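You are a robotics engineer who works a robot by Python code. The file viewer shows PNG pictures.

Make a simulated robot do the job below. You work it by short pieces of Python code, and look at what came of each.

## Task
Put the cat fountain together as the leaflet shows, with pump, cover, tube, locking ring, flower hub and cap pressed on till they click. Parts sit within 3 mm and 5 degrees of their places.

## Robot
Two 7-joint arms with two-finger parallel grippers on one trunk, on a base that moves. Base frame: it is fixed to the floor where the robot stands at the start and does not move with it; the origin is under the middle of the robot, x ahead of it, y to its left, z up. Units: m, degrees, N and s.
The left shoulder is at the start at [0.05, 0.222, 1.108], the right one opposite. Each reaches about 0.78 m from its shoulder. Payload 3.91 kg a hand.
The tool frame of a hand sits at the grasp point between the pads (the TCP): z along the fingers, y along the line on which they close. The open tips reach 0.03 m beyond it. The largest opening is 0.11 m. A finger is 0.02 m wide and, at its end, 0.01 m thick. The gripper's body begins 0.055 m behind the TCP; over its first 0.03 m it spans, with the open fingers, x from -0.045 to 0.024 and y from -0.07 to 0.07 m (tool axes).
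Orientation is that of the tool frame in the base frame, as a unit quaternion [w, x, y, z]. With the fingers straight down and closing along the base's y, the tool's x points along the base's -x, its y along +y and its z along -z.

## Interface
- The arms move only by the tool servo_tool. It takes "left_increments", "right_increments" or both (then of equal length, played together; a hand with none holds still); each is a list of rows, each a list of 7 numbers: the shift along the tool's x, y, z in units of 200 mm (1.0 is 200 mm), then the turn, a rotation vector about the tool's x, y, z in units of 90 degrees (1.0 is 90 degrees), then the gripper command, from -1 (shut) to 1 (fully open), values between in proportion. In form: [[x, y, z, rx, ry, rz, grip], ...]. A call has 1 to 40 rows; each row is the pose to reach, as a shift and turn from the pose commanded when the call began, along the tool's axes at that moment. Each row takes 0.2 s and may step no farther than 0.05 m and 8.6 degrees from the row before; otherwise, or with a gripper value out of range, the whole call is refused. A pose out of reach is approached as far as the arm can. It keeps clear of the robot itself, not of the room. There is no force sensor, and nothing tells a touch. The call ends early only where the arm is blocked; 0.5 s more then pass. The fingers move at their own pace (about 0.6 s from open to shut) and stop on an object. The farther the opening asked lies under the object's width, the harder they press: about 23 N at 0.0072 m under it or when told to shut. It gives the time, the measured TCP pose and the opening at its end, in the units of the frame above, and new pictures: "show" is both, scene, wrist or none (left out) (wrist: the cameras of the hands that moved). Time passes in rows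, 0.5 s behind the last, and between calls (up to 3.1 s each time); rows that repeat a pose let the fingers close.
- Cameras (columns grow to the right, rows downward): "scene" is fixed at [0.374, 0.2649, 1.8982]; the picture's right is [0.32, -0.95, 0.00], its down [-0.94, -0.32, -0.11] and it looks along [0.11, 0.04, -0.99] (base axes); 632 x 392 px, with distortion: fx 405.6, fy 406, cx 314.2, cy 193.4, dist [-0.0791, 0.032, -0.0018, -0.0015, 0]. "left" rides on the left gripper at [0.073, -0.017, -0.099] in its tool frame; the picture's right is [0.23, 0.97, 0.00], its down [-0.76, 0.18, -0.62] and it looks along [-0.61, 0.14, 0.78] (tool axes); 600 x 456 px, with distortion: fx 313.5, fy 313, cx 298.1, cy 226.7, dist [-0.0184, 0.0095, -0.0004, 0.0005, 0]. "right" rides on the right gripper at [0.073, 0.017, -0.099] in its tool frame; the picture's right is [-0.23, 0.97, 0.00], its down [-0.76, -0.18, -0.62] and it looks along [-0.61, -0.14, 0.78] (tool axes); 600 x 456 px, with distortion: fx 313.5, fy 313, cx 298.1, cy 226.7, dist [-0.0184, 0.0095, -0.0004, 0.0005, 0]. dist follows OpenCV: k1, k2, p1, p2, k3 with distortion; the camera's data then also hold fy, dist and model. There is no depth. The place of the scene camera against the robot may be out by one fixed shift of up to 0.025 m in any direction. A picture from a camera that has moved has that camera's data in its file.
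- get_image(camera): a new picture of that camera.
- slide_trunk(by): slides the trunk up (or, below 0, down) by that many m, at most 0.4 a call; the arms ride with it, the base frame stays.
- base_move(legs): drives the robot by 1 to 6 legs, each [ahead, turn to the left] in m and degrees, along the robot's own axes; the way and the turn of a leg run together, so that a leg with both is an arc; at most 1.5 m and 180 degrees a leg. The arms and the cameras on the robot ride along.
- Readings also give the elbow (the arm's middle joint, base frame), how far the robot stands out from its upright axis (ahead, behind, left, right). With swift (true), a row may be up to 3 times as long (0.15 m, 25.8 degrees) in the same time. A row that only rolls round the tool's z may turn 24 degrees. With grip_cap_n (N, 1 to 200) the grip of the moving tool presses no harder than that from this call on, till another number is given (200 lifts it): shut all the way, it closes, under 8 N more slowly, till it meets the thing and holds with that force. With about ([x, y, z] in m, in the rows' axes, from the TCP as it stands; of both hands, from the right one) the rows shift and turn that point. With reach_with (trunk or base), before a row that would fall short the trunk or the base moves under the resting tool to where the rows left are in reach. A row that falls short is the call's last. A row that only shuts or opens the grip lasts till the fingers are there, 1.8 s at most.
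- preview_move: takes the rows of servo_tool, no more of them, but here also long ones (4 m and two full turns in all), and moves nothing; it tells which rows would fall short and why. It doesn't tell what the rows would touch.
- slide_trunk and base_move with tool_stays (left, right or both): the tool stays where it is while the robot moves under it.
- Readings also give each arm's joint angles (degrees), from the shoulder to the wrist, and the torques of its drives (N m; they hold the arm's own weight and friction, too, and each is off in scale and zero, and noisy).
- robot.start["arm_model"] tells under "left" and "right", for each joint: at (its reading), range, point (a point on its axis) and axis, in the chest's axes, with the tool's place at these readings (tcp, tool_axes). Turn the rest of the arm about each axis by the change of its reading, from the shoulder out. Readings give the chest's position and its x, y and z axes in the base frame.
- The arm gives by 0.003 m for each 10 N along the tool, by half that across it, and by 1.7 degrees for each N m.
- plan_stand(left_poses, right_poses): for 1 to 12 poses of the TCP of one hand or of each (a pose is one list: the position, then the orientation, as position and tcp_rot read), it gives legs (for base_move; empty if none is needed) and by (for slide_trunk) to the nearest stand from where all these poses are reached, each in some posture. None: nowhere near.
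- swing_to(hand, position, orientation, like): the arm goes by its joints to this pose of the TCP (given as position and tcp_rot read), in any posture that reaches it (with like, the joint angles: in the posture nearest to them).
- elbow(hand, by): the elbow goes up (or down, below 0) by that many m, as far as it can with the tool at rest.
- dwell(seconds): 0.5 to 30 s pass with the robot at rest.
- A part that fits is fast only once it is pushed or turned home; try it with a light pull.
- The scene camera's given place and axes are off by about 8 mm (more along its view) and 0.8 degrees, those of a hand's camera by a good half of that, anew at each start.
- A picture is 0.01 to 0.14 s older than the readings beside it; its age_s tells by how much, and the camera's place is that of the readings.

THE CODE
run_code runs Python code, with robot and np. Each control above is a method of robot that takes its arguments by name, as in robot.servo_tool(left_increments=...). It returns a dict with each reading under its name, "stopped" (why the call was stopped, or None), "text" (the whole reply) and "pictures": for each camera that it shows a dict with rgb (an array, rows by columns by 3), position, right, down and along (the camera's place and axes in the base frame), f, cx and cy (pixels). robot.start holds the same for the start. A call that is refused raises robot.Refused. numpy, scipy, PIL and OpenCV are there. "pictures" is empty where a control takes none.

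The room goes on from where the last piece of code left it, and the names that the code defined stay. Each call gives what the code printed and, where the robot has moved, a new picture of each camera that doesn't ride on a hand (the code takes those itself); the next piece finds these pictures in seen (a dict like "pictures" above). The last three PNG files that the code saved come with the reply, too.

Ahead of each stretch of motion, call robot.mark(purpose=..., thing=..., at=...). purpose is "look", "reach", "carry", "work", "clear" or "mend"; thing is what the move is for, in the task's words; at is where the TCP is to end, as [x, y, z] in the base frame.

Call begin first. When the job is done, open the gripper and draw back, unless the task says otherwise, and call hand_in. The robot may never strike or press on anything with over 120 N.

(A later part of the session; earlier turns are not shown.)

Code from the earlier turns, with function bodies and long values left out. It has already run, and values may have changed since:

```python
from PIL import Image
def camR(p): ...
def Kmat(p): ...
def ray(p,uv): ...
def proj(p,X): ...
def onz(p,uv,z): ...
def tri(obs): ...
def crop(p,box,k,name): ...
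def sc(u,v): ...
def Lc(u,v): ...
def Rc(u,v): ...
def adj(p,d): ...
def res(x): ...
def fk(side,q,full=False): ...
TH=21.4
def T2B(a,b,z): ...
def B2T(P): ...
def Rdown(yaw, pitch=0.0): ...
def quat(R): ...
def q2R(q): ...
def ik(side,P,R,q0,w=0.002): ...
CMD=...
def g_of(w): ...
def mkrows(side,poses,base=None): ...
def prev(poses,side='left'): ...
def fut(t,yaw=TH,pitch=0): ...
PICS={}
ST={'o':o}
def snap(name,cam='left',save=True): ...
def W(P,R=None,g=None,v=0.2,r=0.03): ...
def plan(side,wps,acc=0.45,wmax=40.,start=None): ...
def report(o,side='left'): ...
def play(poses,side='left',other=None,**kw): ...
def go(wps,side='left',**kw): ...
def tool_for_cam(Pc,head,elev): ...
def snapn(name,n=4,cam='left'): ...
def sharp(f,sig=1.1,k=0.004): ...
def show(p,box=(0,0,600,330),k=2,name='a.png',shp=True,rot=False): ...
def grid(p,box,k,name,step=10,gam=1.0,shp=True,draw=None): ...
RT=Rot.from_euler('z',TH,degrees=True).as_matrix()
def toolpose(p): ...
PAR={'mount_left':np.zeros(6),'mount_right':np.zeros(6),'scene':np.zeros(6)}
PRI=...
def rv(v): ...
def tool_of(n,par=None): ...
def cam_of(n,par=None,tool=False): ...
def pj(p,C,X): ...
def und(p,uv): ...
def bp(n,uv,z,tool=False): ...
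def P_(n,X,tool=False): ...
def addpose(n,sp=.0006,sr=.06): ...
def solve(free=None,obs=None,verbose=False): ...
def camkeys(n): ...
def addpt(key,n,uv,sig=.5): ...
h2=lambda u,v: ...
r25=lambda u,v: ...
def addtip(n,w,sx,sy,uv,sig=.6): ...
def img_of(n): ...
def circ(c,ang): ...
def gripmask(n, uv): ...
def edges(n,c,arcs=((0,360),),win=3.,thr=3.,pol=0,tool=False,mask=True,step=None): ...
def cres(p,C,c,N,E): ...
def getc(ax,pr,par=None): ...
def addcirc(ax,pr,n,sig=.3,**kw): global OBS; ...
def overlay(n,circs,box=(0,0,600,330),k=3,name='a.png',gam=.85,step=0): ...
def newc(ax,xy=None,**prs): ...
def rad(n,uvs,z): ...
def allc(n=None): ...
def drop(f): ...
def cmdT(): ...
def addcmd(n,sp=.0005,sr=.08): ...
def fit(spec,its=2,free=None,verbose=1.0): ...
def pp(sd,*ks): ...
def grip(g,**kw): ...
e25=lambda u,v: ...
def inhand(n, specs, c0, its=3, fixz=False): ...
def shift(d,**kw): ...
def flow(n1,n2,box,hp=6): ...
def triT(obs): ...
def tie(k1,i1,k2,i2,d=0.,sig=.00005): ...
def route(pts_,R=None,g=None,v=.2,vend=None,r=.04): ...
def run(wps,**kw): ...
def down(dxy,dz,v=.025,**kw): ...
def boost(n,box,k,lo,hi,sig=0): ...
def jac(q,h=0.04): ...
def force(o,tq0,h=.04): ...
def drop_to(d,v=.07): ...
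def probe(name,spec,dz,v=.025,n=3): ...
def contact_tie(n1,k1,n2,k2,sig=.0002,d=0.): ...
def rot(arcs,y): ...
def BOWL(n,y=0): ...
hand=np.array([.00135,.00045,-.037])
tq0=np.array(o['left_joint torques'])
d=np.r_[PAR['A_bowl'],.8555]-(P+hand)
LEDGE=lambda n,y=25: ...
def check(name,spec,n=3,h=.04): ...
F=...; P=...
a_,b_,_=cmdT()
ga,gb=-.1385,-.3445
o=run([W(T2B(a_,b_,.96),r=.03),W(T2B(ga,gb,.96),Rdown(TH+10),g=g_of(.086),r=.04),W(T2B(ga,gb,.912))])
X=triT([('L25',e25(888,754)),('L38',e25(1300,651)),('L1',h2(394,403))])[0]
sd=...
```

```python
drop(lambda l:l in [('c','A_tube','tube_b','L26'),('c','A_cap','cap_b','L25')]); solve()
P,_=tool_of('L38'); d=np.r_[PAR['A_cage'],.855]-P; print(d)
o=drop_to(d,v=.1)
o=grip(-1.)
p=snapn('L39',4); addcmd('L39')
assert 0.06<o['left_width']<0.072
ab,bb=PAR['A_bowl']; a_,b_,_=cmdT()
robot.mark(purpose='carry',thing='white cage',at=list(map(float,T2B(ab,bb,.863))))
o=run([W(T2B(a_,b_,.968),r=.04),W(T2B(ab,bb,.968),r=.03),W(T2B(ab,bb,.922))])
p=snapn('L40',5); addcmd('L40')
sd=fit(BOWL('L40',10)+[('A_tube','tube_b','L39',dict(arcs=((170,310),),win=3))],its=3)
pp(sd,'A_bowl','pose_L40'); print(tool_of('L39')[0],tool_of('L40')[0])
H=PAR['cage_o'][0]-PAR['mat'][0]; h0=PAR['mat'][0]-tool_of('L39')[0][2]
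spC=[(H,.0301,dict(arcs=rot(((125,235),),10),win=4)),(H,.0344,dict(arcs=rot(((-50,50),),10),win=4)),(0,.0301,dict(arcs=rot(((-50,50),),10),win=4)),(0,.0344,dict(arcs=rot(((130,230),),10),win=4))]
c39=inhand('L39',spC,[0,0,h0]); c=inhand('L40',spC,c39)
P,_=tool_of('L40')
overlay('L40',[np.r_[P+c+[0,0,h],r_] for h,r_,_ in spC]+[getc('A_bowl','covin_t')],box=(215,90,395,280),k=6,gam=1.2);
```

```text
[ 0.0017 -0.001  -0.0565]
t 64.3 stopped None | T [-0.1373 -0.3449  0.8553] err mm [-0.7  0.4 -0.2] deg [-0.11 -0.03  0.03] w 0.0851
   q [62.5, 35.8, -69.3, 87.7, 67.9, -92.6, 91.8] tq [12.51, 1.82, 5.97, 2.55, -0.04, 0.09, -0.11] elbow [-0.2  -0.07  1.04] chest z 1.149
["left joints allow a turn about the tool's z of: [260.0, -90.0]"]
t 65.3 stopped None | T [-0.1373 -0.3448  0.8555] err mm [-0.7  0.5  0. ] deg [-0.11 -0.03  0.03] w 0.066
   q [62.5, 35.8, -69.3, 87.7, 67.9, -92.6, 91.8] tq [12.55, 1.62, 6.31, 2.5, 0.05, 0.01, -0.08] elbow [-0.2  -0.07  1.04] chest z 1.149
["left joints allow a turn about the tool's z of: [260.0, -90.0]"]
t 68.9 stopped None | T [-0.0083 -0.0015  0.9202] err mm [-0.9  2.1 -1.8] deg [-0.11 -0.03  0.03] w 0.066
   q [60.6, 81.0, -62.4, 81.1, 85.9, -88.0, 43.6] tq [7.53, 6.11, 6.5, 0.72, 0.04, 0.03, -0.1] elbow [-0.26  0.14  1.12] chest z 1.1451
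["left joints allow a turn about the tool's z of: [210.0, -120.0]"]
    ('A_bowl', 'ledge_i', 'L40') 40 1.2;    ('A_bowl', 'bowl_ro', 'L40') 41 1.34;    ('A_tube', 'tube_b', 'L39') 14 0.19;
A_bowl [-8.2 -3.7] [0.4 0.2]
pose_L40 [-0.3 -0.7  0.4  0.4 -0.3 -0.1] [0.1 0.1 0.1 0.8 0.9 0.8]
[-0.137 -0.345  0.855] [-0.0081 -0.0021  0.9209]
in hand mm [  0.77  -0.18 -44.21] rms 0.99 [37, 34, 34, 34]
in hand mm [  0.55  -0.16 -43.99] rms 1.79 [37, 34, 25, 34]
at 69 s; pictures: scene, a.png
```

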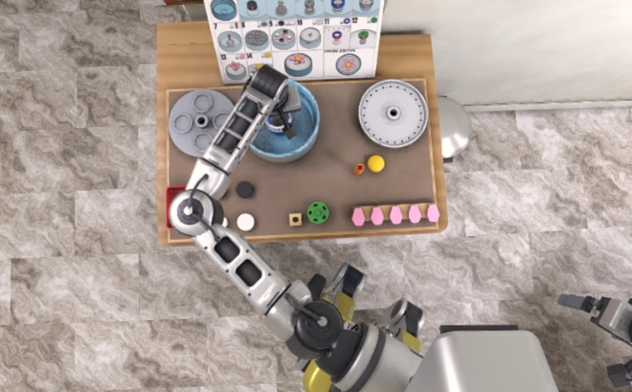

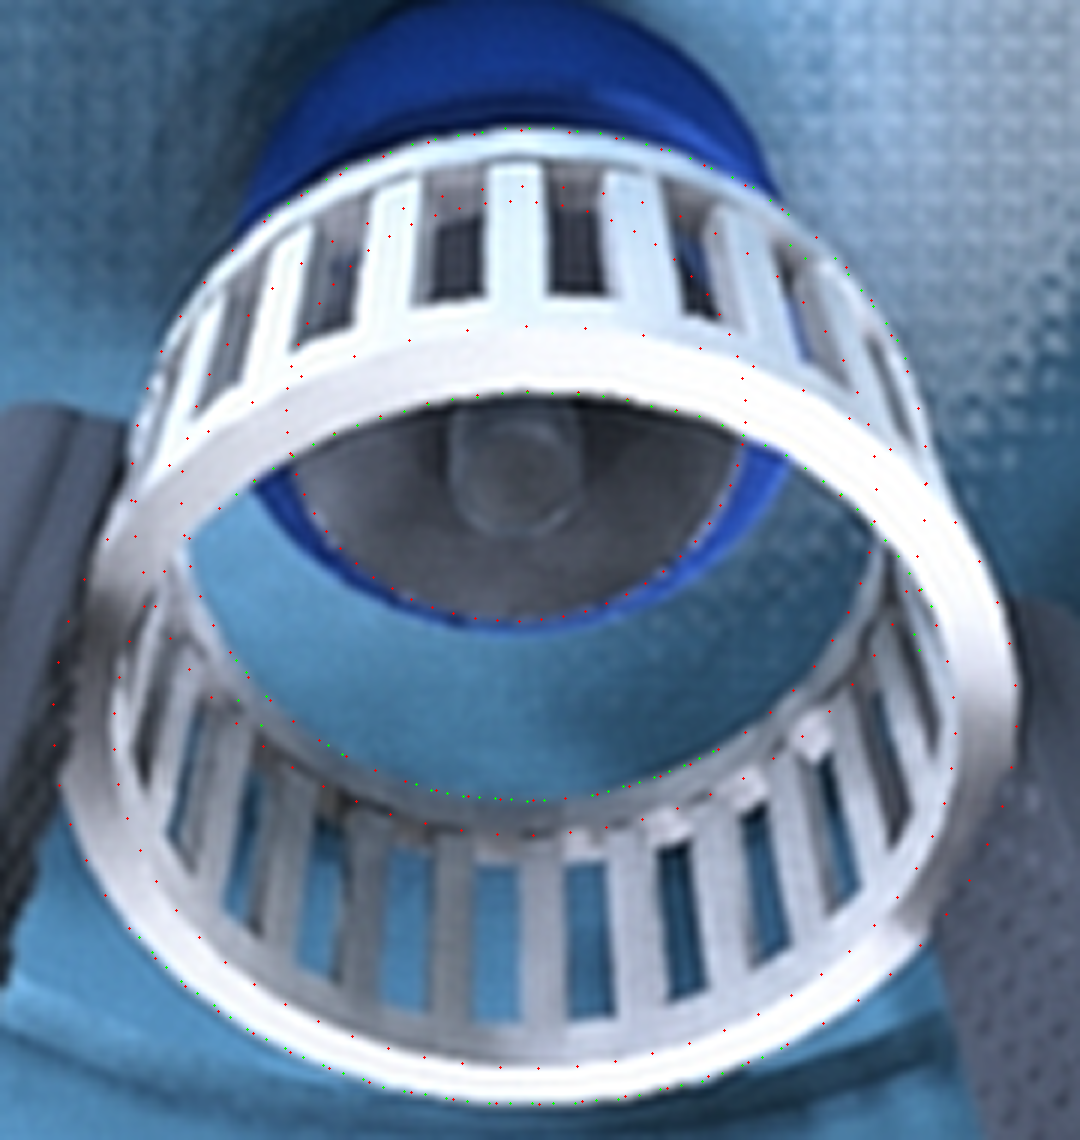

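```python
newc('A_sl',PAR['A_bowl'],sl_t=(.8497,.0292),sl_b=(.8233,.0291)); PRI['sl_t']=(PAR['sl_t'].copy(),np.array([.0005,.0001])); PRI['sl_b']=(PAR['sl_b'].copy(),np.array([.0005,.0001]))
sd=fit([('A_sl','sl_t','L40',dict(arcs=rot(((-50,50),),10),win=2,mask=False,pol=1)),('A_sl','sl_b','L40',dict(arcs=rot(((125,235),),10),win=3,mask=False))],free=['A_sl','sl_t','sl_b']); pp(sd,'A_sl','sl_t','sl_b','A_bowl')
tgt=(PAR['A_sl']+PAR['A_bowl'])/2
hand=np.array([.00065,-.00017,-.0441]); tq0=np.array(o['left_joint torques'])
d=np.r_[tgt,.846]-(P+hand); print(d)
assert np.abs(d[:2]).max()<.003
o=drop_to(d,v=.04)
L10_=lambda n:LEDGE(n,10)
P,F=check('L41',L10_)
if P[2]-cmdT()[2]<.0008 and F[2]<4:
    o=shift([0,0,.8185-(P[2]+hand[2])],v=.04)
    P,F=check('L42',L10_); print('cage foot',P+hand)
    overlay('L42',[getc('A_bowl','covin_t')],box=(215,90,395,280),k=6,gam=1.)
```

```text
('A_sl', 'sl_t', 'L40') 29 2.09;    ('A_sl', 'sl_b', 'L40') 30 1.79;
A_sl [-8.2 -3.7] [0.1 0.1]
sl_t [849.7  29.2] [0.3 0.1]
sl_b [823.4  29.1] [0.5 0.1]
A_bowl [-8.2 -3.7] [0.]
[-0.0008 -0.0014 -0.0308]
t 70.2 stopped None | T [-0.0091 -0.0031  0.8898] err mm [-0.8  1.9 -1.4] deg [-0.11 -0.03  0.03] w 0.066
   q [57.2, 80.1, -63.8, 80.5, 85.8, -83.2, 43.8] tq [7.36, 7.08, 6.42, 0.86, 0.09, 0.08, -0.14] elbow [-0.26  0.14  1.12] chest z 1.1451
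["left joints allow a turn about the tool's z of: [210.0, -120.0]"]
    ('A_bowl', 'ledge_i', 'L41') 42 0.83;
L41 tool [-0.0095 -0.0041  0.8903] cmd [-0.009  -0.0052  0.8912] F [-0.   0.1 -0.1]
t 71.4 stopped None | T [-0.0084 -0.0049  0.8624] err mm [ 0.5  0.5 -1. ] deg [-0.11 -0.03  0.03] w 0.066
   q [54.4, 78.7, -64.9, 78.8, 85.5, -79.1, 43.5] tq [7.12, 7.03, 5.64, 1.06, -0.1, 0.07, -0.04] elbow [-0.25  0.13  1.11] chest z 1.1451
["left joints allow a turn about the tool's z of: [210.0, -120.0]"]
    ('A_bowl', 'ledge_i', 'L42') 42 0.35;
L42 tool [-0.0089 -0.005   0.863 ] cmd [-0.009  -0.0052  0.8634] F [-0.3 -0.4  1.5]
cage foot [-0.0083 -0.0051  0.8189]
at 71 s; pictures: scene, a.png
```

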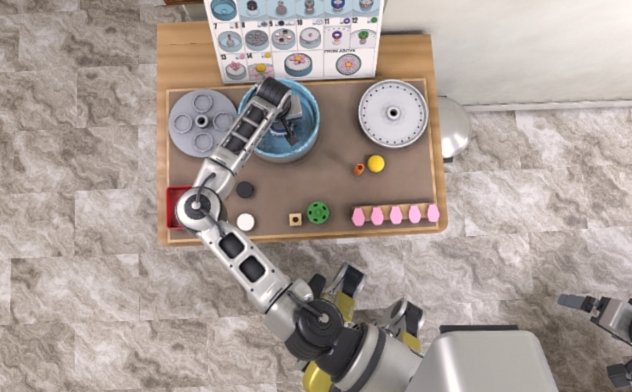

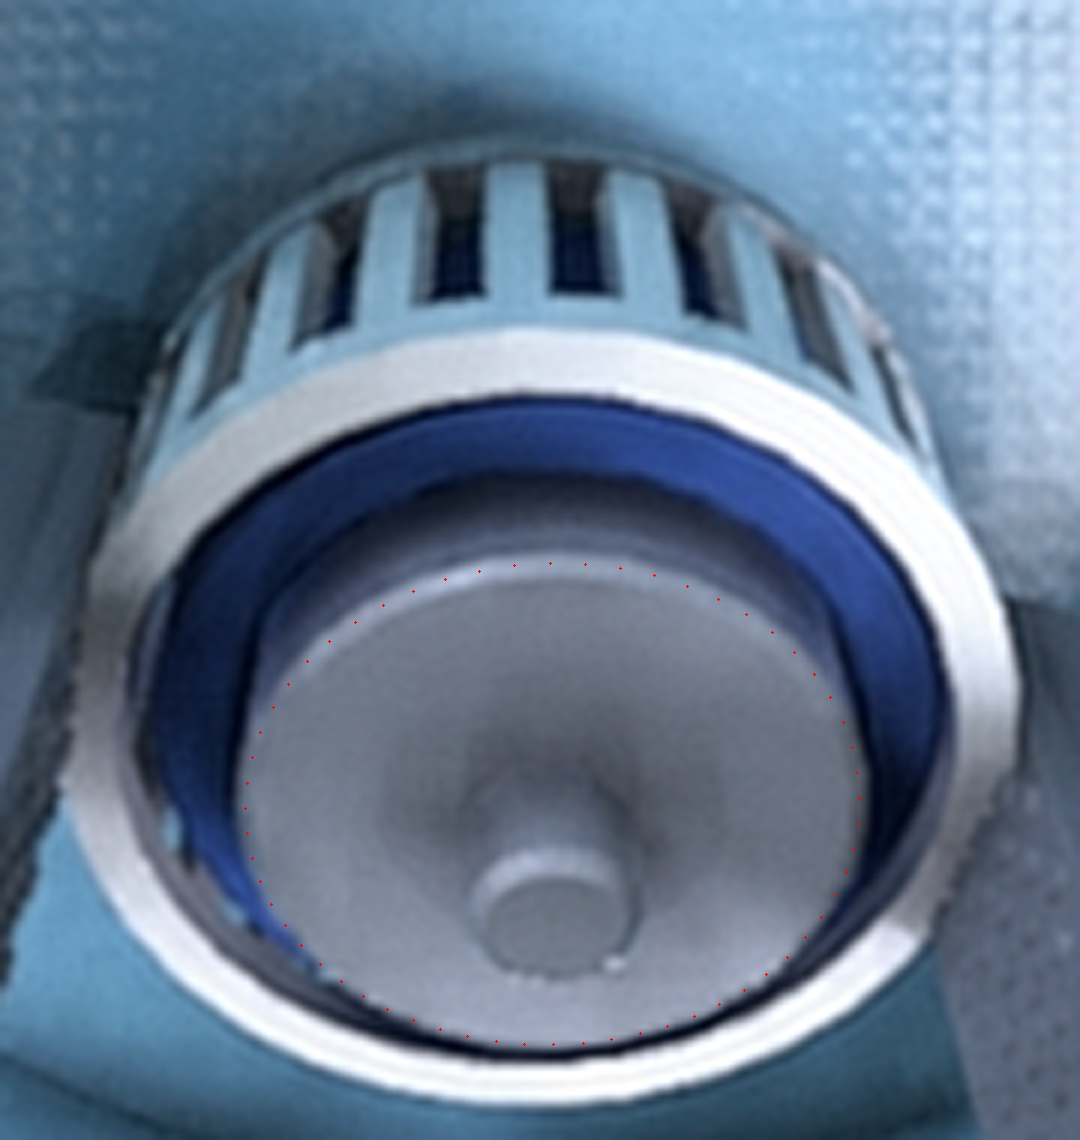

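```python
R10=Rdown(TH+10); C_=CMD['left'][0]+RT@[0,.001,-.0005]
o=play([(C_,R10,-1.),(C_,R10,-1.)])
a_,b_,_=cmdT(); ta,tb=PAR['A_tube']
robot.mark(purpose='clear',thing='white cage',at=list(map(float,T2B(a_,b_,.95))))
o=grip(g_of(.082))
robot.mark(purpose='reach',thing='tube',at=list(map(float,T2B(ta,tb,.866))))
o=run([W(T2B(a_,b_,.96),r=.03),W(T2B(ta,tb,.96),g=g_of(.042),r=.035),W(T2B(ta,tb,.91),r=.01),W(T2B(ta,tb,.8665),v=.1)])
p=snapn('L43',5); addcmd('L43')
sd=fit([('A_tube','tube_i','L43',dict(win=4,pol=1,mask=False)),('A_tube','tube_b','L43',dict(arcs=rot(((115,245),),10),win=3,mask=False)),('A_cap','cap_b','L43',dict(arcs=((80,200),),win=3))],its=3)
pp(sd,'A_tube','tube_i','tube_b','pose_L43'); print(tool_of('L43')[0],cmdT())
overlay('L43',[getc('A_tube',k) for k in ('tube_i','tube_o','tube_b')]+[getc('A_cap','cap_b')],box=(130,110,430,300),k=4);
```

```text
t 71.8 stopped None | T [-0.0088 -0.0042  0.8624] err mm [ 0.1  0.1 -0.5] deg [-0.11 -0.03  0.03] w 0.066
   q [54.4, 78.8, -64.9, 78.8, 85.5, -79.1, 43.4] tq [7.09, 7.91, 6.24, 0.52, 0.04, 0.04, -0.12] elbow [-0.26  0.13  1.11] chest z 1.145
["left joints allow a turn about the tool's z of: [210.0, -120.0]"]
t 72.4 stopped None | T [-0.0091 -0.0027  0.8619] err mm [-0.7  1.4 -1. ] deg [-0.11 -0.03  0.03] w 0.0821
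   q [54.3, 78.8, -64.9, 78.7, 85.5, -78.9, 43.4] tq [7.39, 7.83, 6.46, 0.65, 0.11, -0.05, -0.09] elbow [-0.26  0.13  1.11] chest z 1.1451
["left joints allow a turn about the tool's z of: [210.0, -120.0]"]
t 76.0 stopped None | T [-0.1419 -0.2022  0.866 ] err mm [-1.   0.7 -0.5] deg [ 0.17 -0.19  0.18] w 0.0427
   q [56.3, 63.3, -66.8, 109.4, 73.7, -87.9, 87.9] tq [8.7, 4.07, 5.88, 1.69, -0.02, 0.11, -0.11] elbow [-0.22  0.08  1.07] chest z 1.1498
["left joints allow a turn about the tool's z of: [260.0, -80.0]"]
    ('A_tube', 'tube_i', 'L43') 34 1.46;    ('A_tube', 'tube_b', 'L43') 16 0.57;    ('A_cap', 'cap_b', 'L43') 20 0.54;
A_tube [-141.3 -203.2] [0.4 0.3]
tube_i [876.7   6.1] [0.6 0. ]
tube_b [811.6   9.6] [0.6 0.1]
pose_L43 [ 0.7 -0.9  0.3 -0.9  0.1 -1. ] [0.2 0.2 0.3 0.8 0.8 0.8]
[-0.1408 -0.2028  0.8659] [-0.1411 -0.2033  0.8665]
at 76 s; pictures: scene, a.png
```

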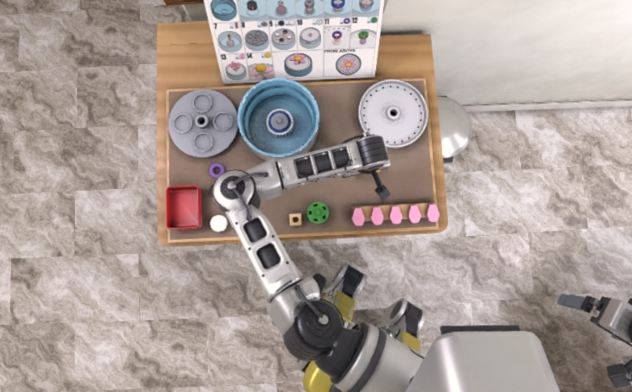

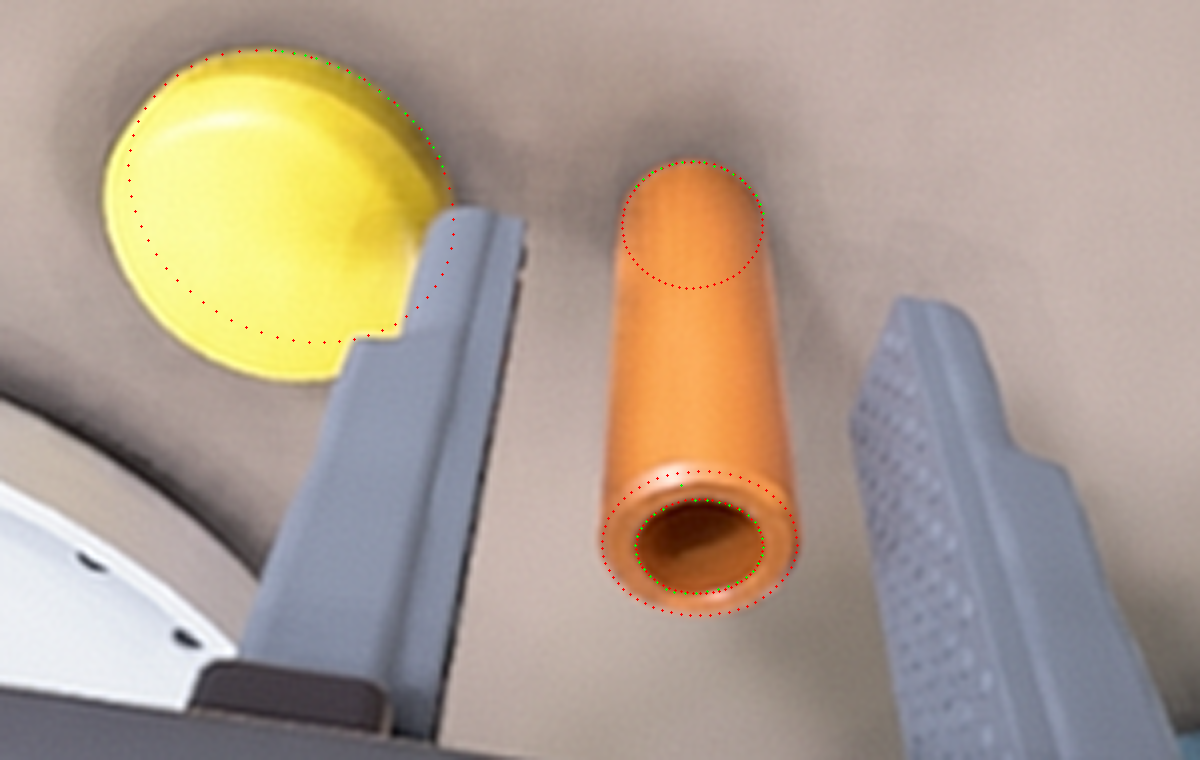

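```python
C_=CMD['left'][0]+RT@[-.0004,-.0003,0]
o=play([(C_,R10,g_of(.03)),(C_,R10,-1.),(C_,R10,-1.)])
p=snapn('L44',4); addcmd('L44')
assert 0.014<o['left_width']<0.021
ab,bb=PAR['A_bowl']; a_,b_,_=cmdT()
robot.mark(purpose='carry',thing='tube',at=list(map(float,T2B(ab,bb,.915))))
o=run([W(T2B(a_,b_,.978),r=.04),W(T2B(ab,bb,.978),r=.02),W(T2B(ab,bb,.945))])
p=snapn('L45',6); addcmd('L45')
sd=fit(BOWL('L45',10)+[('A_bowl','covin_t','L45',dict(arcs=rot(((50,310),),10),win=2,thr=2)),('A_cap','cap_b','L44',dict(arcs=((80,200),),win=3))],its=3)
pp(sd,'A_bowl','pose_L45','covin_t'); print(tool_of('L44')[0],tool_of('L45')[0])
H=PAR['tube_i'][0]-PAR['mat'][0]; h0=PAR['mat'][0]-tool_of('L44')[0][2]
cT=inhand('L45',[(0,.0061,dict(win=3,pol=1))],[0,0,h0+H],fixz=True); c=inhand('L45',[(0,.0094,dict(arcs=rot(((115,245),),10),win=3))],[0,0,h0],fixz=True)
inhand('L44',[(0,.0061,dict(win=3,pol=1))],[0,0,h0+H],fixz=True); inhand('L44',[(0,.0094,dict(arcs=rot(((115,245),),10),win=3))],[0,0,h0],fixz=True)
P,_=tool_of('L45')
overlay('L45',[np.r_[P+c,.0094],getc('A_bowl','covin_t'),np.r_[PAR['A_bowl'],.869,.0055]],box=(230,70,380,275),k=6,gam=1.);
```

```text
t 77.1 stopped None | T [-0.1428 -0.2014  0.8658] err mm [-2.   1.6 -0.7] deg [ 0.17 -0.19  0.18] w 0.019
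   q [56.2, 63.4, -66.8, 109.6, 73.7, -87.9, 88.1] tq [9.23, 4.22, 6.3, 2.01, 0.01, 0.03, -0.05] elbow [-0.22  0.08  1.07] chest z 1.1497
["left joints allow a turn about the tool's z of: [260.0, -80.0]"]
t 80.2 stopped None | T [-0.0086 -0.0027  0.9459] err mm [-0.7  0.9  0.9] deg [ 0.17 -0.19  0.18] w 0.019
   q [61.8, 81.2, -59.3, 82.0, 85.3, -92.0, 44.1] tq [7.39, 6.07, 6.49, 0.55, 0.06, -0.03, -0.12] elbow [-0.26  0.14  1.12] chest z 1.1473
["left joints allow a turn about the tool's z of: [210.0, -120.0]"]
    ('A_bowl', 'ledge_i', 'L45') 45 1.33;    ('A_bowl', 'bowl_ro', 'L45') 50 1.3;    ('A_bowl', 'covin_t', 'L45') 63 0.52;    ('A_cap', 'cap_b', 'L44') 28 0.45;
A_bowl [-8.3 -3.7] [0.3 0.2]
pose_L45 [ 0.1 -0.  -0.5  0.2  0.8 -0.6] [0.1 0.1 0.1 0.8 0.9 0.9]
covin_t [859.5  22. ] [0.6 0.1]
[-0.1419 -0.2028  0.8659] [-0.0085 -0.003   0.9445]
in hand mm [ 0.96  0.06 10.67] rms 1.06 [26]
in hand mm [  0.87  -0.11 -54.76] rms 0.68 [15]
in hand mm [ 1.    0.07 10.67] rms 1.21 [35]
in hand mm [  0.68  -0.03 -54.76] rms 0.7 [15]
at 80 s; pictures: scene, a.png
```

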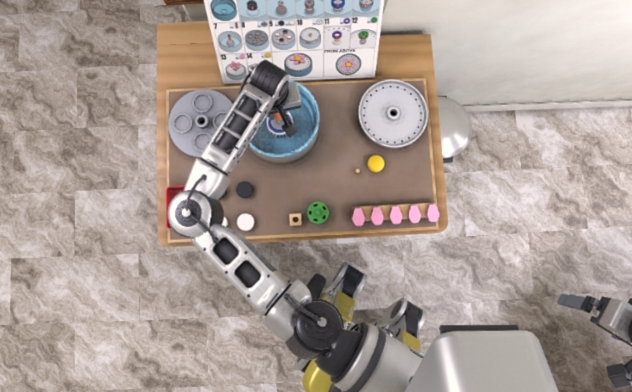

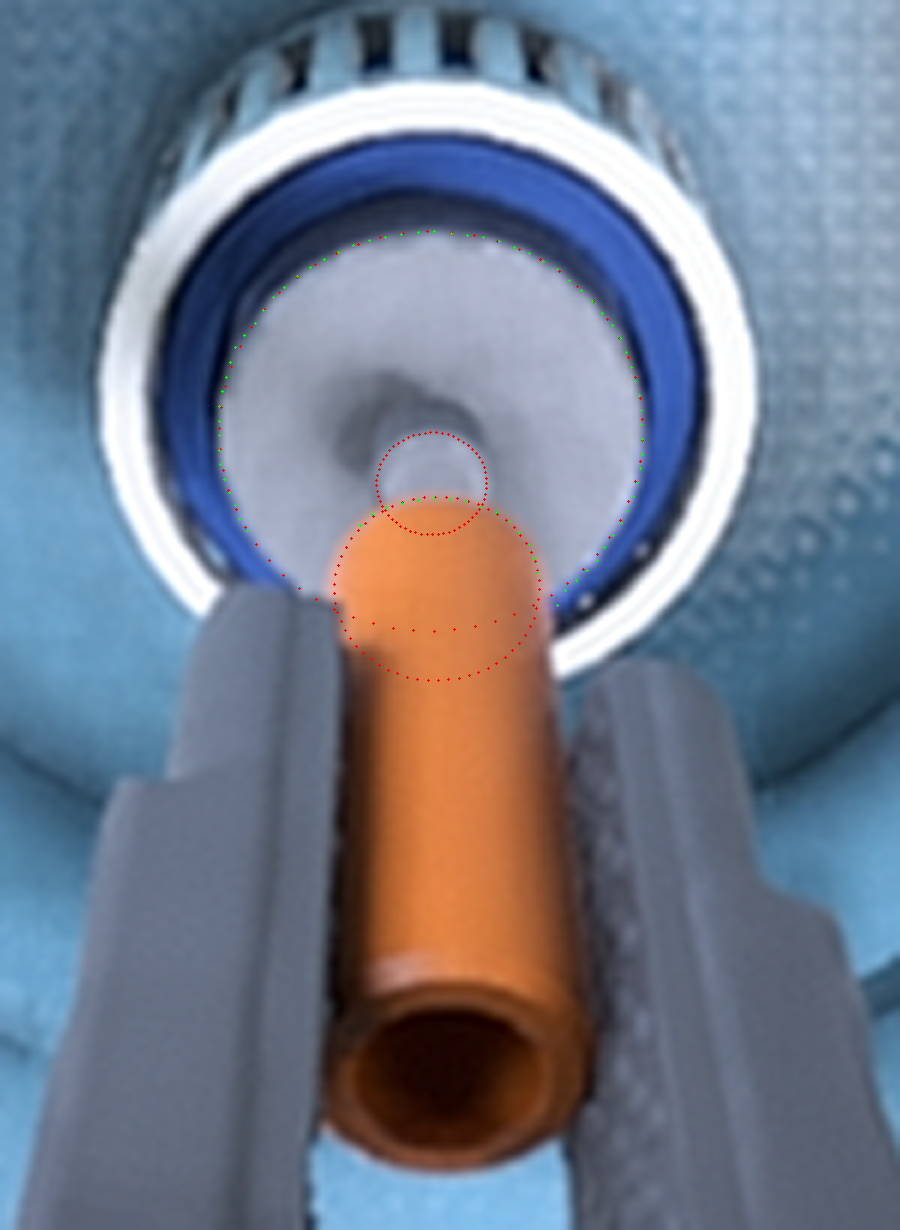

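```python
hand=np.array([.0008,-.00005,-.0548]); tq0=np.array(o['left_joint torques'])
d=np.r_[PAR['A_bowl'],.8662]-(P+hand); print(d)
o=drop_to(d,v=.035)
SP=lambda n:LEDGE(n,10)+[('A_bowl','covin_t',n,dict(arcs=rot(((100,260),),10),win=2.5,thr=2))]
P,F=check('L46',SP,h=.055); print('tube foot',P+hand)
if P[2]-cmdT()[2]<.001 and F[2]<3.5:
    robot.mark(purpose='work',thing='tube',at=list(map(float,T2B(*P[:2],.915))))
    tq0=np.array(o['left_joint torques'])
    o=shift([0,0,.8605-(P[2]+hand[2])-.009],v=.025)
    P,F=check('L47',SP,h=.055); print('tube foot',P+hand,'in-hand',flow('L46','L47',(288,232,322,262)))
    overlay('L47',[np.r_[P+hand,.0094],getc('A_bowl','covin_t')],box=(230,90,380,275),k=6,gam=1.)
```

```text
[-0.0006 -0.0007 -0.0235]
t 81.3 stopped None | T [-0.0098 -0.0019  0.921 ] err mm [-1.8  2.1 -0.5] deg [ 0.03 -0.11  0.18] w 0.019
   q [59.0, 81.0, -60.5, 81.8, 85.5, -88.1, 44.2] tq [7.29, 6.58, 6.46, 1.08, -0.08, 0.04, -0.01] elbow [-0.26  0.14  1.12] chest z 1.1473
["left joints allow a turn about the tool's z of: [210.0, -120.0]"]
    ('A_bowl', 'ledge_i', 'L46') 46 1.31;    ('A_bowl', 'covin_t', 'L46') 42 0.43;
L46 tool [-0.0093 -0.0032  0.921 ] cmd [-0.0088 -0.0044  0.9215] F [-0.4 -0.2  0. ]
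tube foot [-0.0085 -0.0032  0.8662]
t 82.4 stopped None | T [-0.0094 -0.0033  0.9145] err mm [-0.9  0.9  7.7] deg [ 0.16 -0.55  0.18] w 0.019
   q [60.3, 80.9, -63.8, 81.3, 85.8, -85.9, 44.2] tq [2.41, 3.32, 1.91, 0.94, 0.08, 0.45, -0.04] elbow [-0.26  0.14  1.13] chest z 1.1491
["left joints allow a turn about the tool's z of: [210.0, -120.0]"]
    ('A_bowl', 'ledge_i', 'L47') 46 1.22;    ('A_bowl', 'covin_t', 'L47') 43 0.44;
L47 tool [-0.0093 -0.0037  0.9159] cmd [-0.0088 -0.0044  0.9068] F [-1.1  1.4 16.1]
tube foot [-0.0085 -0.0037  0.8611] in-hand [-0.09  0.04  0.99]
at 82 s; pictures: scene, a.png
```

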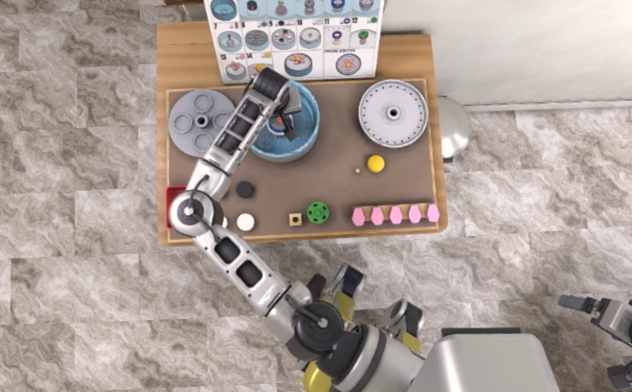

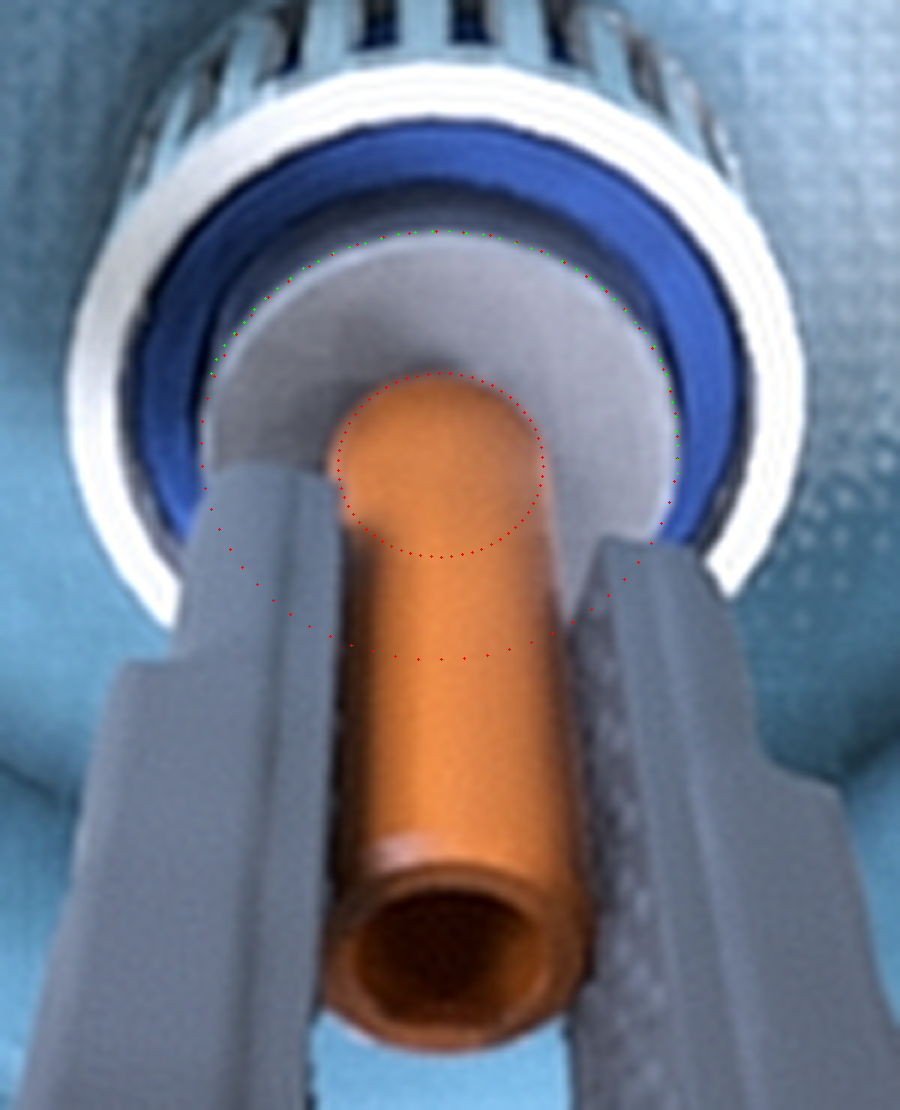

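```python
o=shift([0,0,.9204-cmdT()[2]],v=.04)
P,F=check('L48',SP,h=.055); print('in-hand',flow('L47','L48',(288,232,322,262)),'cage',flow('L47','L48',(255,95,350,125)))
```

```text
t 83.2 stopped None | T [-0.0089 -0.0033  0.9146] err mm [-0.5  1.1 -5.8] deg [ 0.03 -0.11  0.03] w 0.019
   q [60.4, 81.1, -63.5, 81.8, 85.9, -86.5, 44.4] tq [10.09, 8.22, 9.1, 0.94, -0.01, -0.13, -0.08] elbow [-0.26  0.14  1.13] chest z 1.1479
["left joints allow a turn about the tool's z of: [210.0, -120.0]"]
    ('A_bowl', 'ledge_i', 'L48') 44 2.19;    ('A_bowl', 'covin_t', 'L48') 42 1.6;
L48 tool [-0.0102 -0.0041  0.9194] cmd [-0.0088 -0.0044  0.9204] F [ 0.7 -0.3 -9. ]
in-hand [ 0.03 -0.04  0.99] cage [ 0.   -2.53  0.97]
at 83 s; pictures: scene
```

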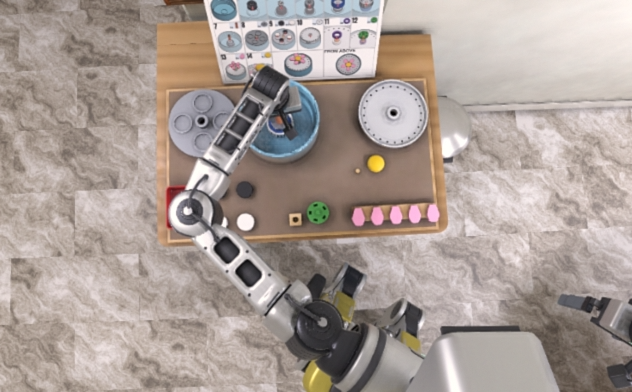

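```python
p=snapn('L49',5)
for n in ('L46','L47','L48','L49'): print(n,B2T(PICS[n]['position']))
for nm,box in dict(tube=(288,232,322,262),foot=(284,146,322,168),cage=(255,95,350,112),cover=(275,122,335,142),ledge=(90,120,140,200)).items(): print(nm,flow('L47','L48',box),flow('L47','L49',box),flow('L46','L49',box))
Image.fromarray(np.hstack([grid(PICS[n],(255,90,355,200),5,None,step=10) for n in ('L46','L47','L49')])).save('a.png')
```

```text
L46 [-0.0776 -0.0327  1.0201]
L47 [-0.0788 -0.0337  1.0145]
L48 [-0.0779 -0.0329  1.0184]
L49 [-0.0782 -0.0334  1.0183]
tube [ 0.03 -0.04  0.99] [ 0.02 -0.06  0.99] [-0.07  0.02  0.99]
foot [-0.15 -0.15  0.98] [-0.18 -0.2   0.98] [-0.08  1.47  0.88]
cage [-0.12 -2.53  0.97] [-0.35 -2.84  0.96] [ 0.91 -0.04  0.99]
cover [-0.23 -1.93  0.94] [-0.75 -2.76  0.92] [0.55 0.72 0.9 ]
ledge [ 2.83 -4.97  0.95] [ 3.14 -7.1   0.96] [ 0.2  -1.    0.99]
at 83 s; pictures: a.png
```

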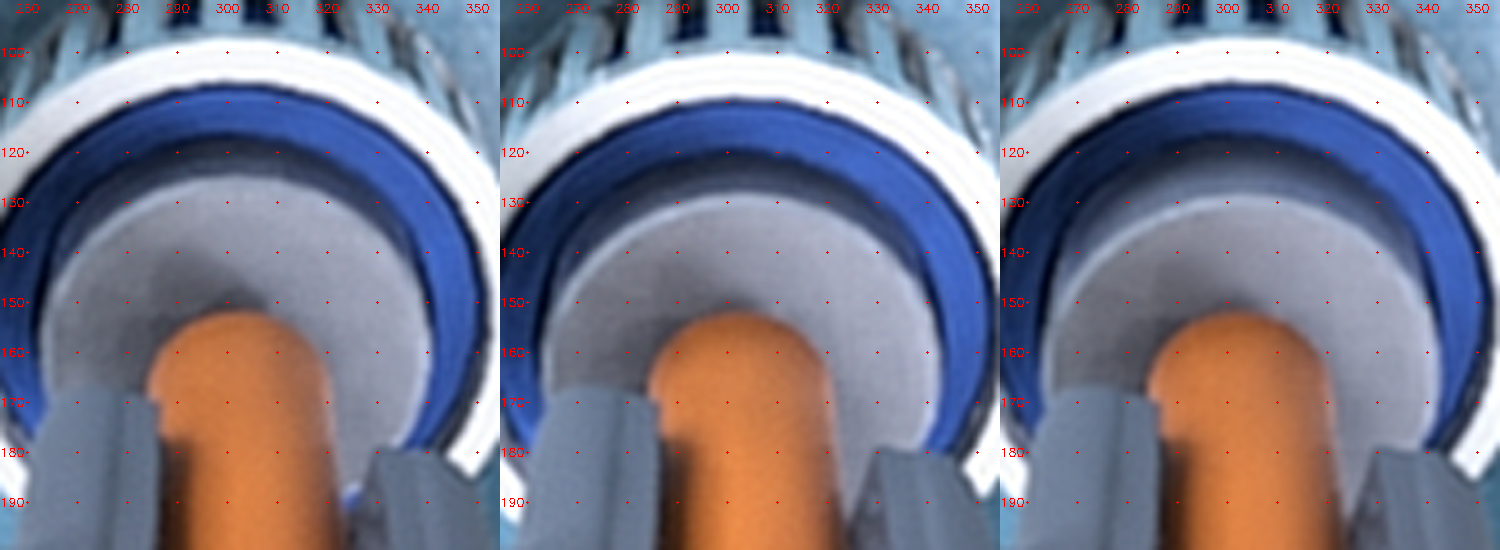

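```python
drop(lambda l:l[0]=='c' and l[3]=='L48')
addpose('L49',sp=.001,sr=.1); sd=fit(BOWL('L49',10),free=['pose_L49']); print(tool_of('L49')[0],cmdT())
robot.mark(purpose='mend',thing='cover',at=list(map(float,T2B(-.0093,-.0037,.916))))
o=shift([0,0,.007],v=.03)
P,F=check('L50',lambda n:BOWL(n,10),n=6,h=.055)
cv_=inhand('L50',[(0,.022,dict(arcs=rot(((100,260),),10),win=2.5,thr=2))],[.0009,0,.8595-.9159],fixz=True); print('cover axis',P+cv_,PAR['A_bowl'])
Image.fromarray(np.hstack([grid(PICS[n],(235,70,375,200),5,None,step=10,gam=.7) for n in ('L47','L50')])).save('a.png')
```

```text
('A_bowl', 'ledge_i', 'L49') 45 0.85;    ('A_bowl', 'bowl_ro', 'L49') 50 1.87;
[-0.009  -0.0036  0.9206] [-0.0088 -0.0044  0.9204]
t 84.0 stopped None | T [-0.0085 -0.0022  0.9268] err mm [-0.5  2.3 -0.6] deg [ 0.03 -0.11  0.03] w 0.019
   q [61.4, 81.1, -62.7, 81.8, 85.8, -88.3, 44.3] tq [7.67, 6.41, 6.61, 0.6, -0.02, -0.08, -0.05] elbow [-0.26  0.14  1.12] chest z 1.1482
["left joints allow a turn about the tool's z of: [210.0, -120.0]"]
    ('A_bowl', 'ledge_i', 'L50') 46 1.19;    ('A_bowl', 'bowl_ro', 'L50') 49 1.26;
L50 tool [-0.0087 -0.0039  0.9271] cmd [-0.0088 -0.0044  0.9274] F [ 0.4 -0.2 -0.8]
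in hand mm [  0.92   0.19 -56.4 ] rms 1.57 [35]
cover axis [-0.0078 -0.0037  0.8707] [-0.0083 -0.0037]
at 84 s; pictures: scene, a.png
```

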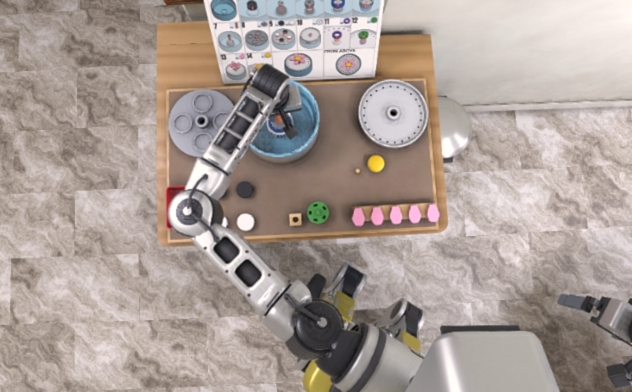

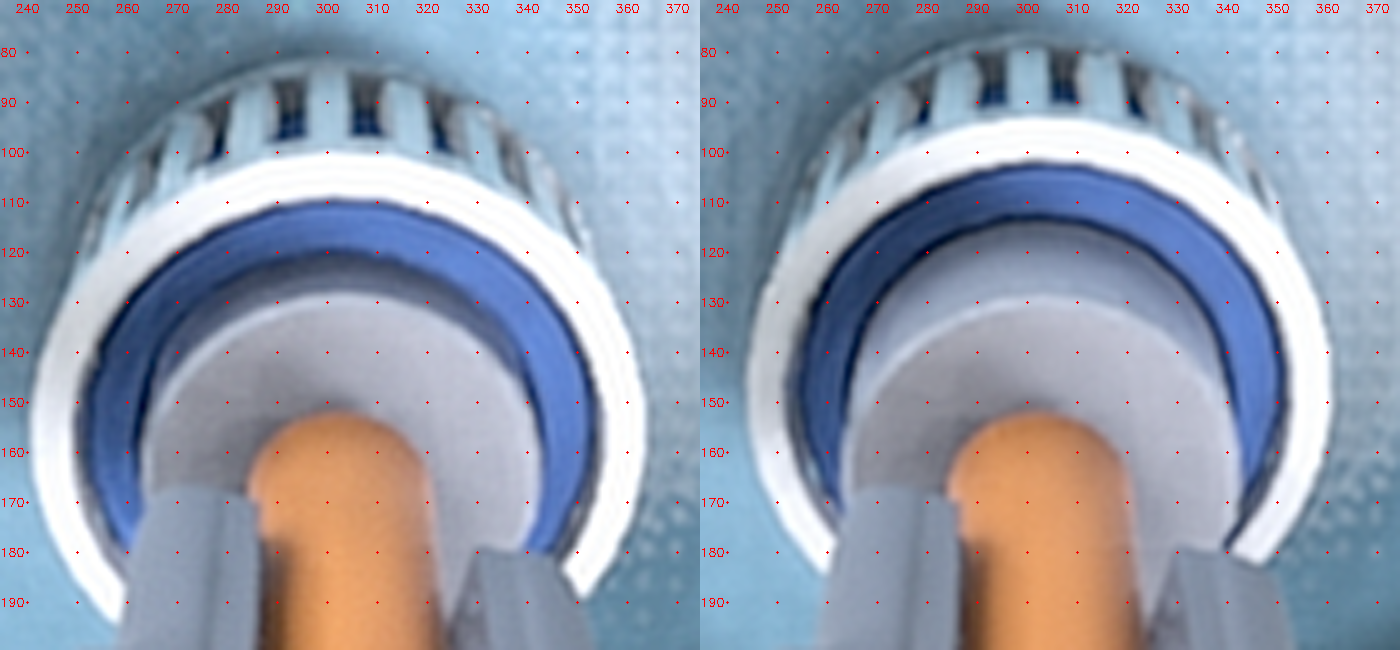

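```python
tq0=np.array(o['left_joint torques'])
o=drop_to(np.array([-.0005,0,-.0085]),v=.025)
P,F=check('L51',lambda n:BOWL(n,10),h=.075)
if P[2]<.9195 and F[2]<3.5:
    robot.mark(purpose='work',thing='cover',at=list(map(float,T2B(*P[:2],.916))))
    tq0=np.array(o['left_joint torques'])
    o=shift([0,0,.9055-cmdT()[2]],v=.025)
    P,F=check('L52',lambda n:BOWL(n,10),h=.075)
    for nm,box in dict(tube=(288,232,322,262),cage=(255,95,350,112),cover=(275,124,335,142),ledge=(90,120,140,200)).items(): print(nm,flow('L47','L52',box))
```

```text
t 84.8 stopped None | T [-0.01   -0.0036  0.9183] err mm [-0.9  0.5 -0.6] deg [ 0.03 -0.11  0.03] w 0.019
   q [60.4, 81.0, -63.2, 81.7, 85.8, -86.8, 44.3] tq [6.99, 7.09, 6.45, 1.02, 0.06, 0.14, -0.05] elbow [-0.26  0.14  1.12] chest z 1.1482
["left joints allow a turn about the tool's z of: [210.0, -120.0]"]
    ('A_bowl', 'ledge_i', 'L51') 46 0.75;    ('A_bowl', 'bowl_ro', 'L51') 50 2.07;
L51 tool [-0.0092 -0.0038  0.9184] cmd [-0.0093 -0.0044  0.9189] F [-0.4  0.6  1.2]
t 85.6 stopped None | T [-0.0094 -0.0035  0.9149] err mm [-0.4  0.8  9.4] deg [ 0.16 -0.55  0.4 ] w 0.019
   q [59.7, 81.0, -63.2, 81.5, 85.8, -85.8, 44.3] tq [1.12, 2.76, 1.59, 0.39, -0.06, 0.67, -0.07] elbow [-0.26  0.14  1.12] chest z 1.1487
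["left joints allow a turn about the tool's z of: [210.0, -120.0]"]
    ('A_bowl', 'ledge_i', 'L52') 46 1.35;    ('A_bowl', 'bowl_ro', 'L52') 43 1.45;
L52 tool [-0.0097 -0.0037  0.9156] cmd [-0.0093 -0.0044  0.9055] F [-2.1  0.9 18.9]
tube [-0.05  0.07  1.  ]
cage [-0.31  0.69  0.98]
cover [-0.17  0.12  0.99]
ledge [-0.14  1.02  0.99]
at 86 s; pictures: scene
```

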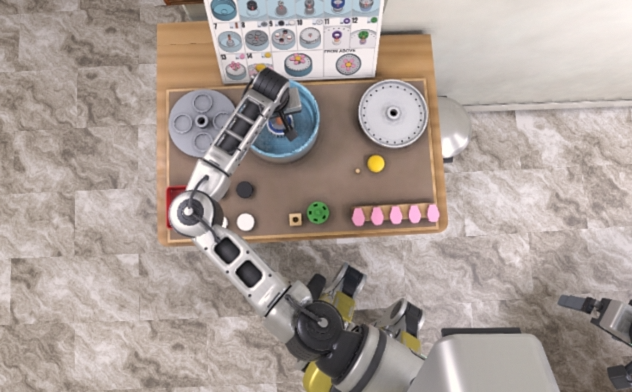

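```python
o=shift([0,0,.9180-cmdT()[2]],v=.04)
P,F=check('L53',lambda n:BOWL(n,10),n=5,h=.075)
for nm,box in dict(tube=(288,232,322,262),cage=(255,95,350,112),cover=(275,124,335,142),ledge=(90,120,140,200)).items(): print(nm,flow('L52','L53',box))
```

```text
t 86.4 stopped None | T [-0.009  -0.004   0.9181] err mm [0.2 0.5 0.1] deg [ 0.09 -0.33  0.03] w 0.019
   q [60.1, 81.0, -62.9, 81.7, 85.8, -86.8, 44.3] tq [7.42, 6.52, 6.42, 0.78, 0.0, 0.03, -0.04] elbow [-0.26  0.14  1.12] chest z 1.1485
["left joints allow a turn about the tool's z of: [210.0, -120.0]"]
    ('A_bowl', 'ledge_i', 'L53') 45 1.12;    ('A_bowl', 'bowl_ro', 'L53') 50 1.67;
L53 tool [-0.0093 -0.0037  0.9178] cmd [-0.0093 -0.0044  0.918 ] F [ 0.2 -0.3 -0.4]
tube [0.07 0.06 0.99]
cage [-0.16 -1.4   0.98]
cover [-0.21 -0.9   0.97]
ledge [ 1.15 -4.71  0.95]
at 86 s; pictures: scene
```

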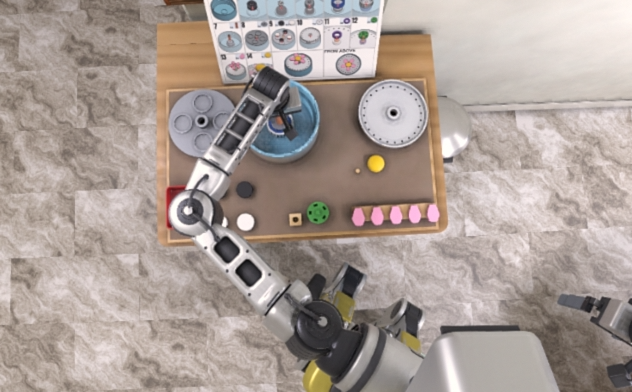

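```python
robot.mark(purpose='mend',thing='cover',at=list(map(float,T2B(-.0093,-.0037,.952))))
o=shift([0,0,.034],v=.05)
P,F=check('L54',lambda n:BOWL(n,10),n=6,h=.075)
Image.fromarray(np.hstack([grid(PICS[n],(235,55,375,200),5,None,step=10,gam=.7) for n in ('L53','L54')])).save('a.png')
```

```text
t 87.6 stopped None | T [-0.0103 -0.0044  0.9519] err mm [-0.9 -0.4 -0.1] deg [ 0.09 -0.33  0.03] w 0.019
   q [63.2, 81.4, -60.3, 82.4, 85.6, -92.5, 44.4] tq [7.94, 6.33, 6.64, 1.02, -0.04, -0.06, -0.05] elbow [-0.26  0.14  1.13] chest z 1.1487
["left joints allow a turn about the tool's z of: [210.0, -120.0]"]
    ('A_bowl', 'ledge_i', 'L54') 45 1.04;    ('A_bowl', 'bowl_ro', 'L54') 54 1.16;
L54 tool [-0.0094 -0.0036  0.9516] cmd [-0.0093 -0.0044  0.952 ] F [ 0.4 -0.5 -1.6]
at 88 s; pictures: scene, a.png
```

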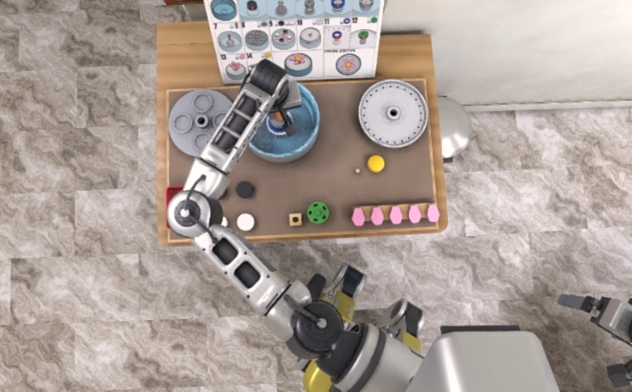

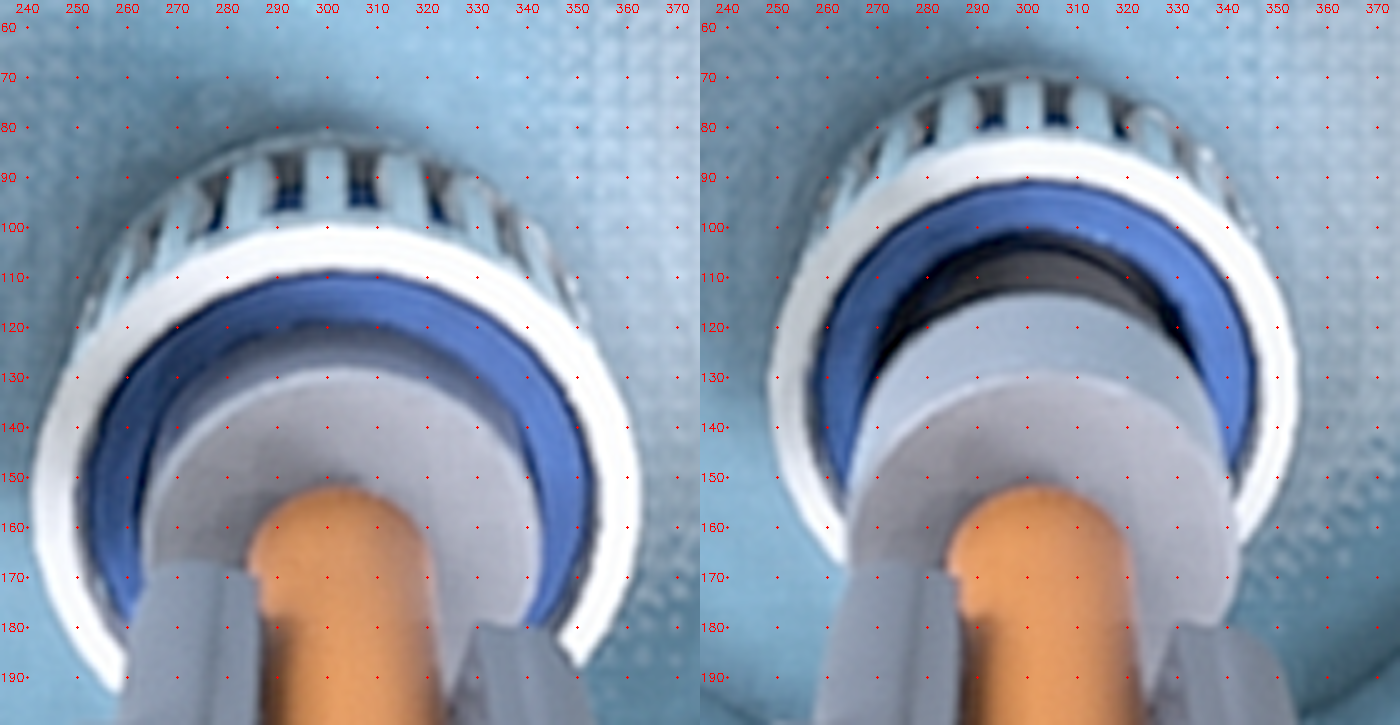

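```python
c=inhand('L54',[(0,.0218,dict(arcs=rot(((125,235),),10),pol=-1,win=3))],[.0008,0,-.0775],fixz=True)
cT=inhand('L54',[(0,.022,dict(arcs=rot(((115,245),),10),win=2.5,thr=2))],[.0009,0,.8595-.9157],fixz=True)
PAR['A_sl']=PAR['A_bowl'].copy(); newc('A_sl2',PAR['A_bowl'],sl_i=(.8497,.0224)); PRI['sl_i']=(PAR['sl_i'].copy(),np.array([.0003,.0001]))
sd=fit([('A_sl2','sl_i','L54',dict(arcs=rot(((125,235),),10),win=2,mask=False,pol=1))],free=['A_sl2','sl_i']); pp(sd,'A_sl2','A_bowl')
print('cover foot',P+c,'top',P+cT)
```

```text
in hand mm [  0.32  -0.11 -77.5 ] rms 0.47 [27]
in hand mm [  1.08   1.72 -56.2 ] rms 1.9 [34]
    ('A_sl2', 'sl_i', 'L54') 26 0.44;
A_sl2 [-8.1 -3.9] [0.1 0.1]
A_bowl [-8.3 -3.7] [0.]
cover foot [-0.0091 -0.0038  0.8741] top [-0.0083 -0.0019  0.8954]
at 88 s; pictures: none, as the robot has not moved
```

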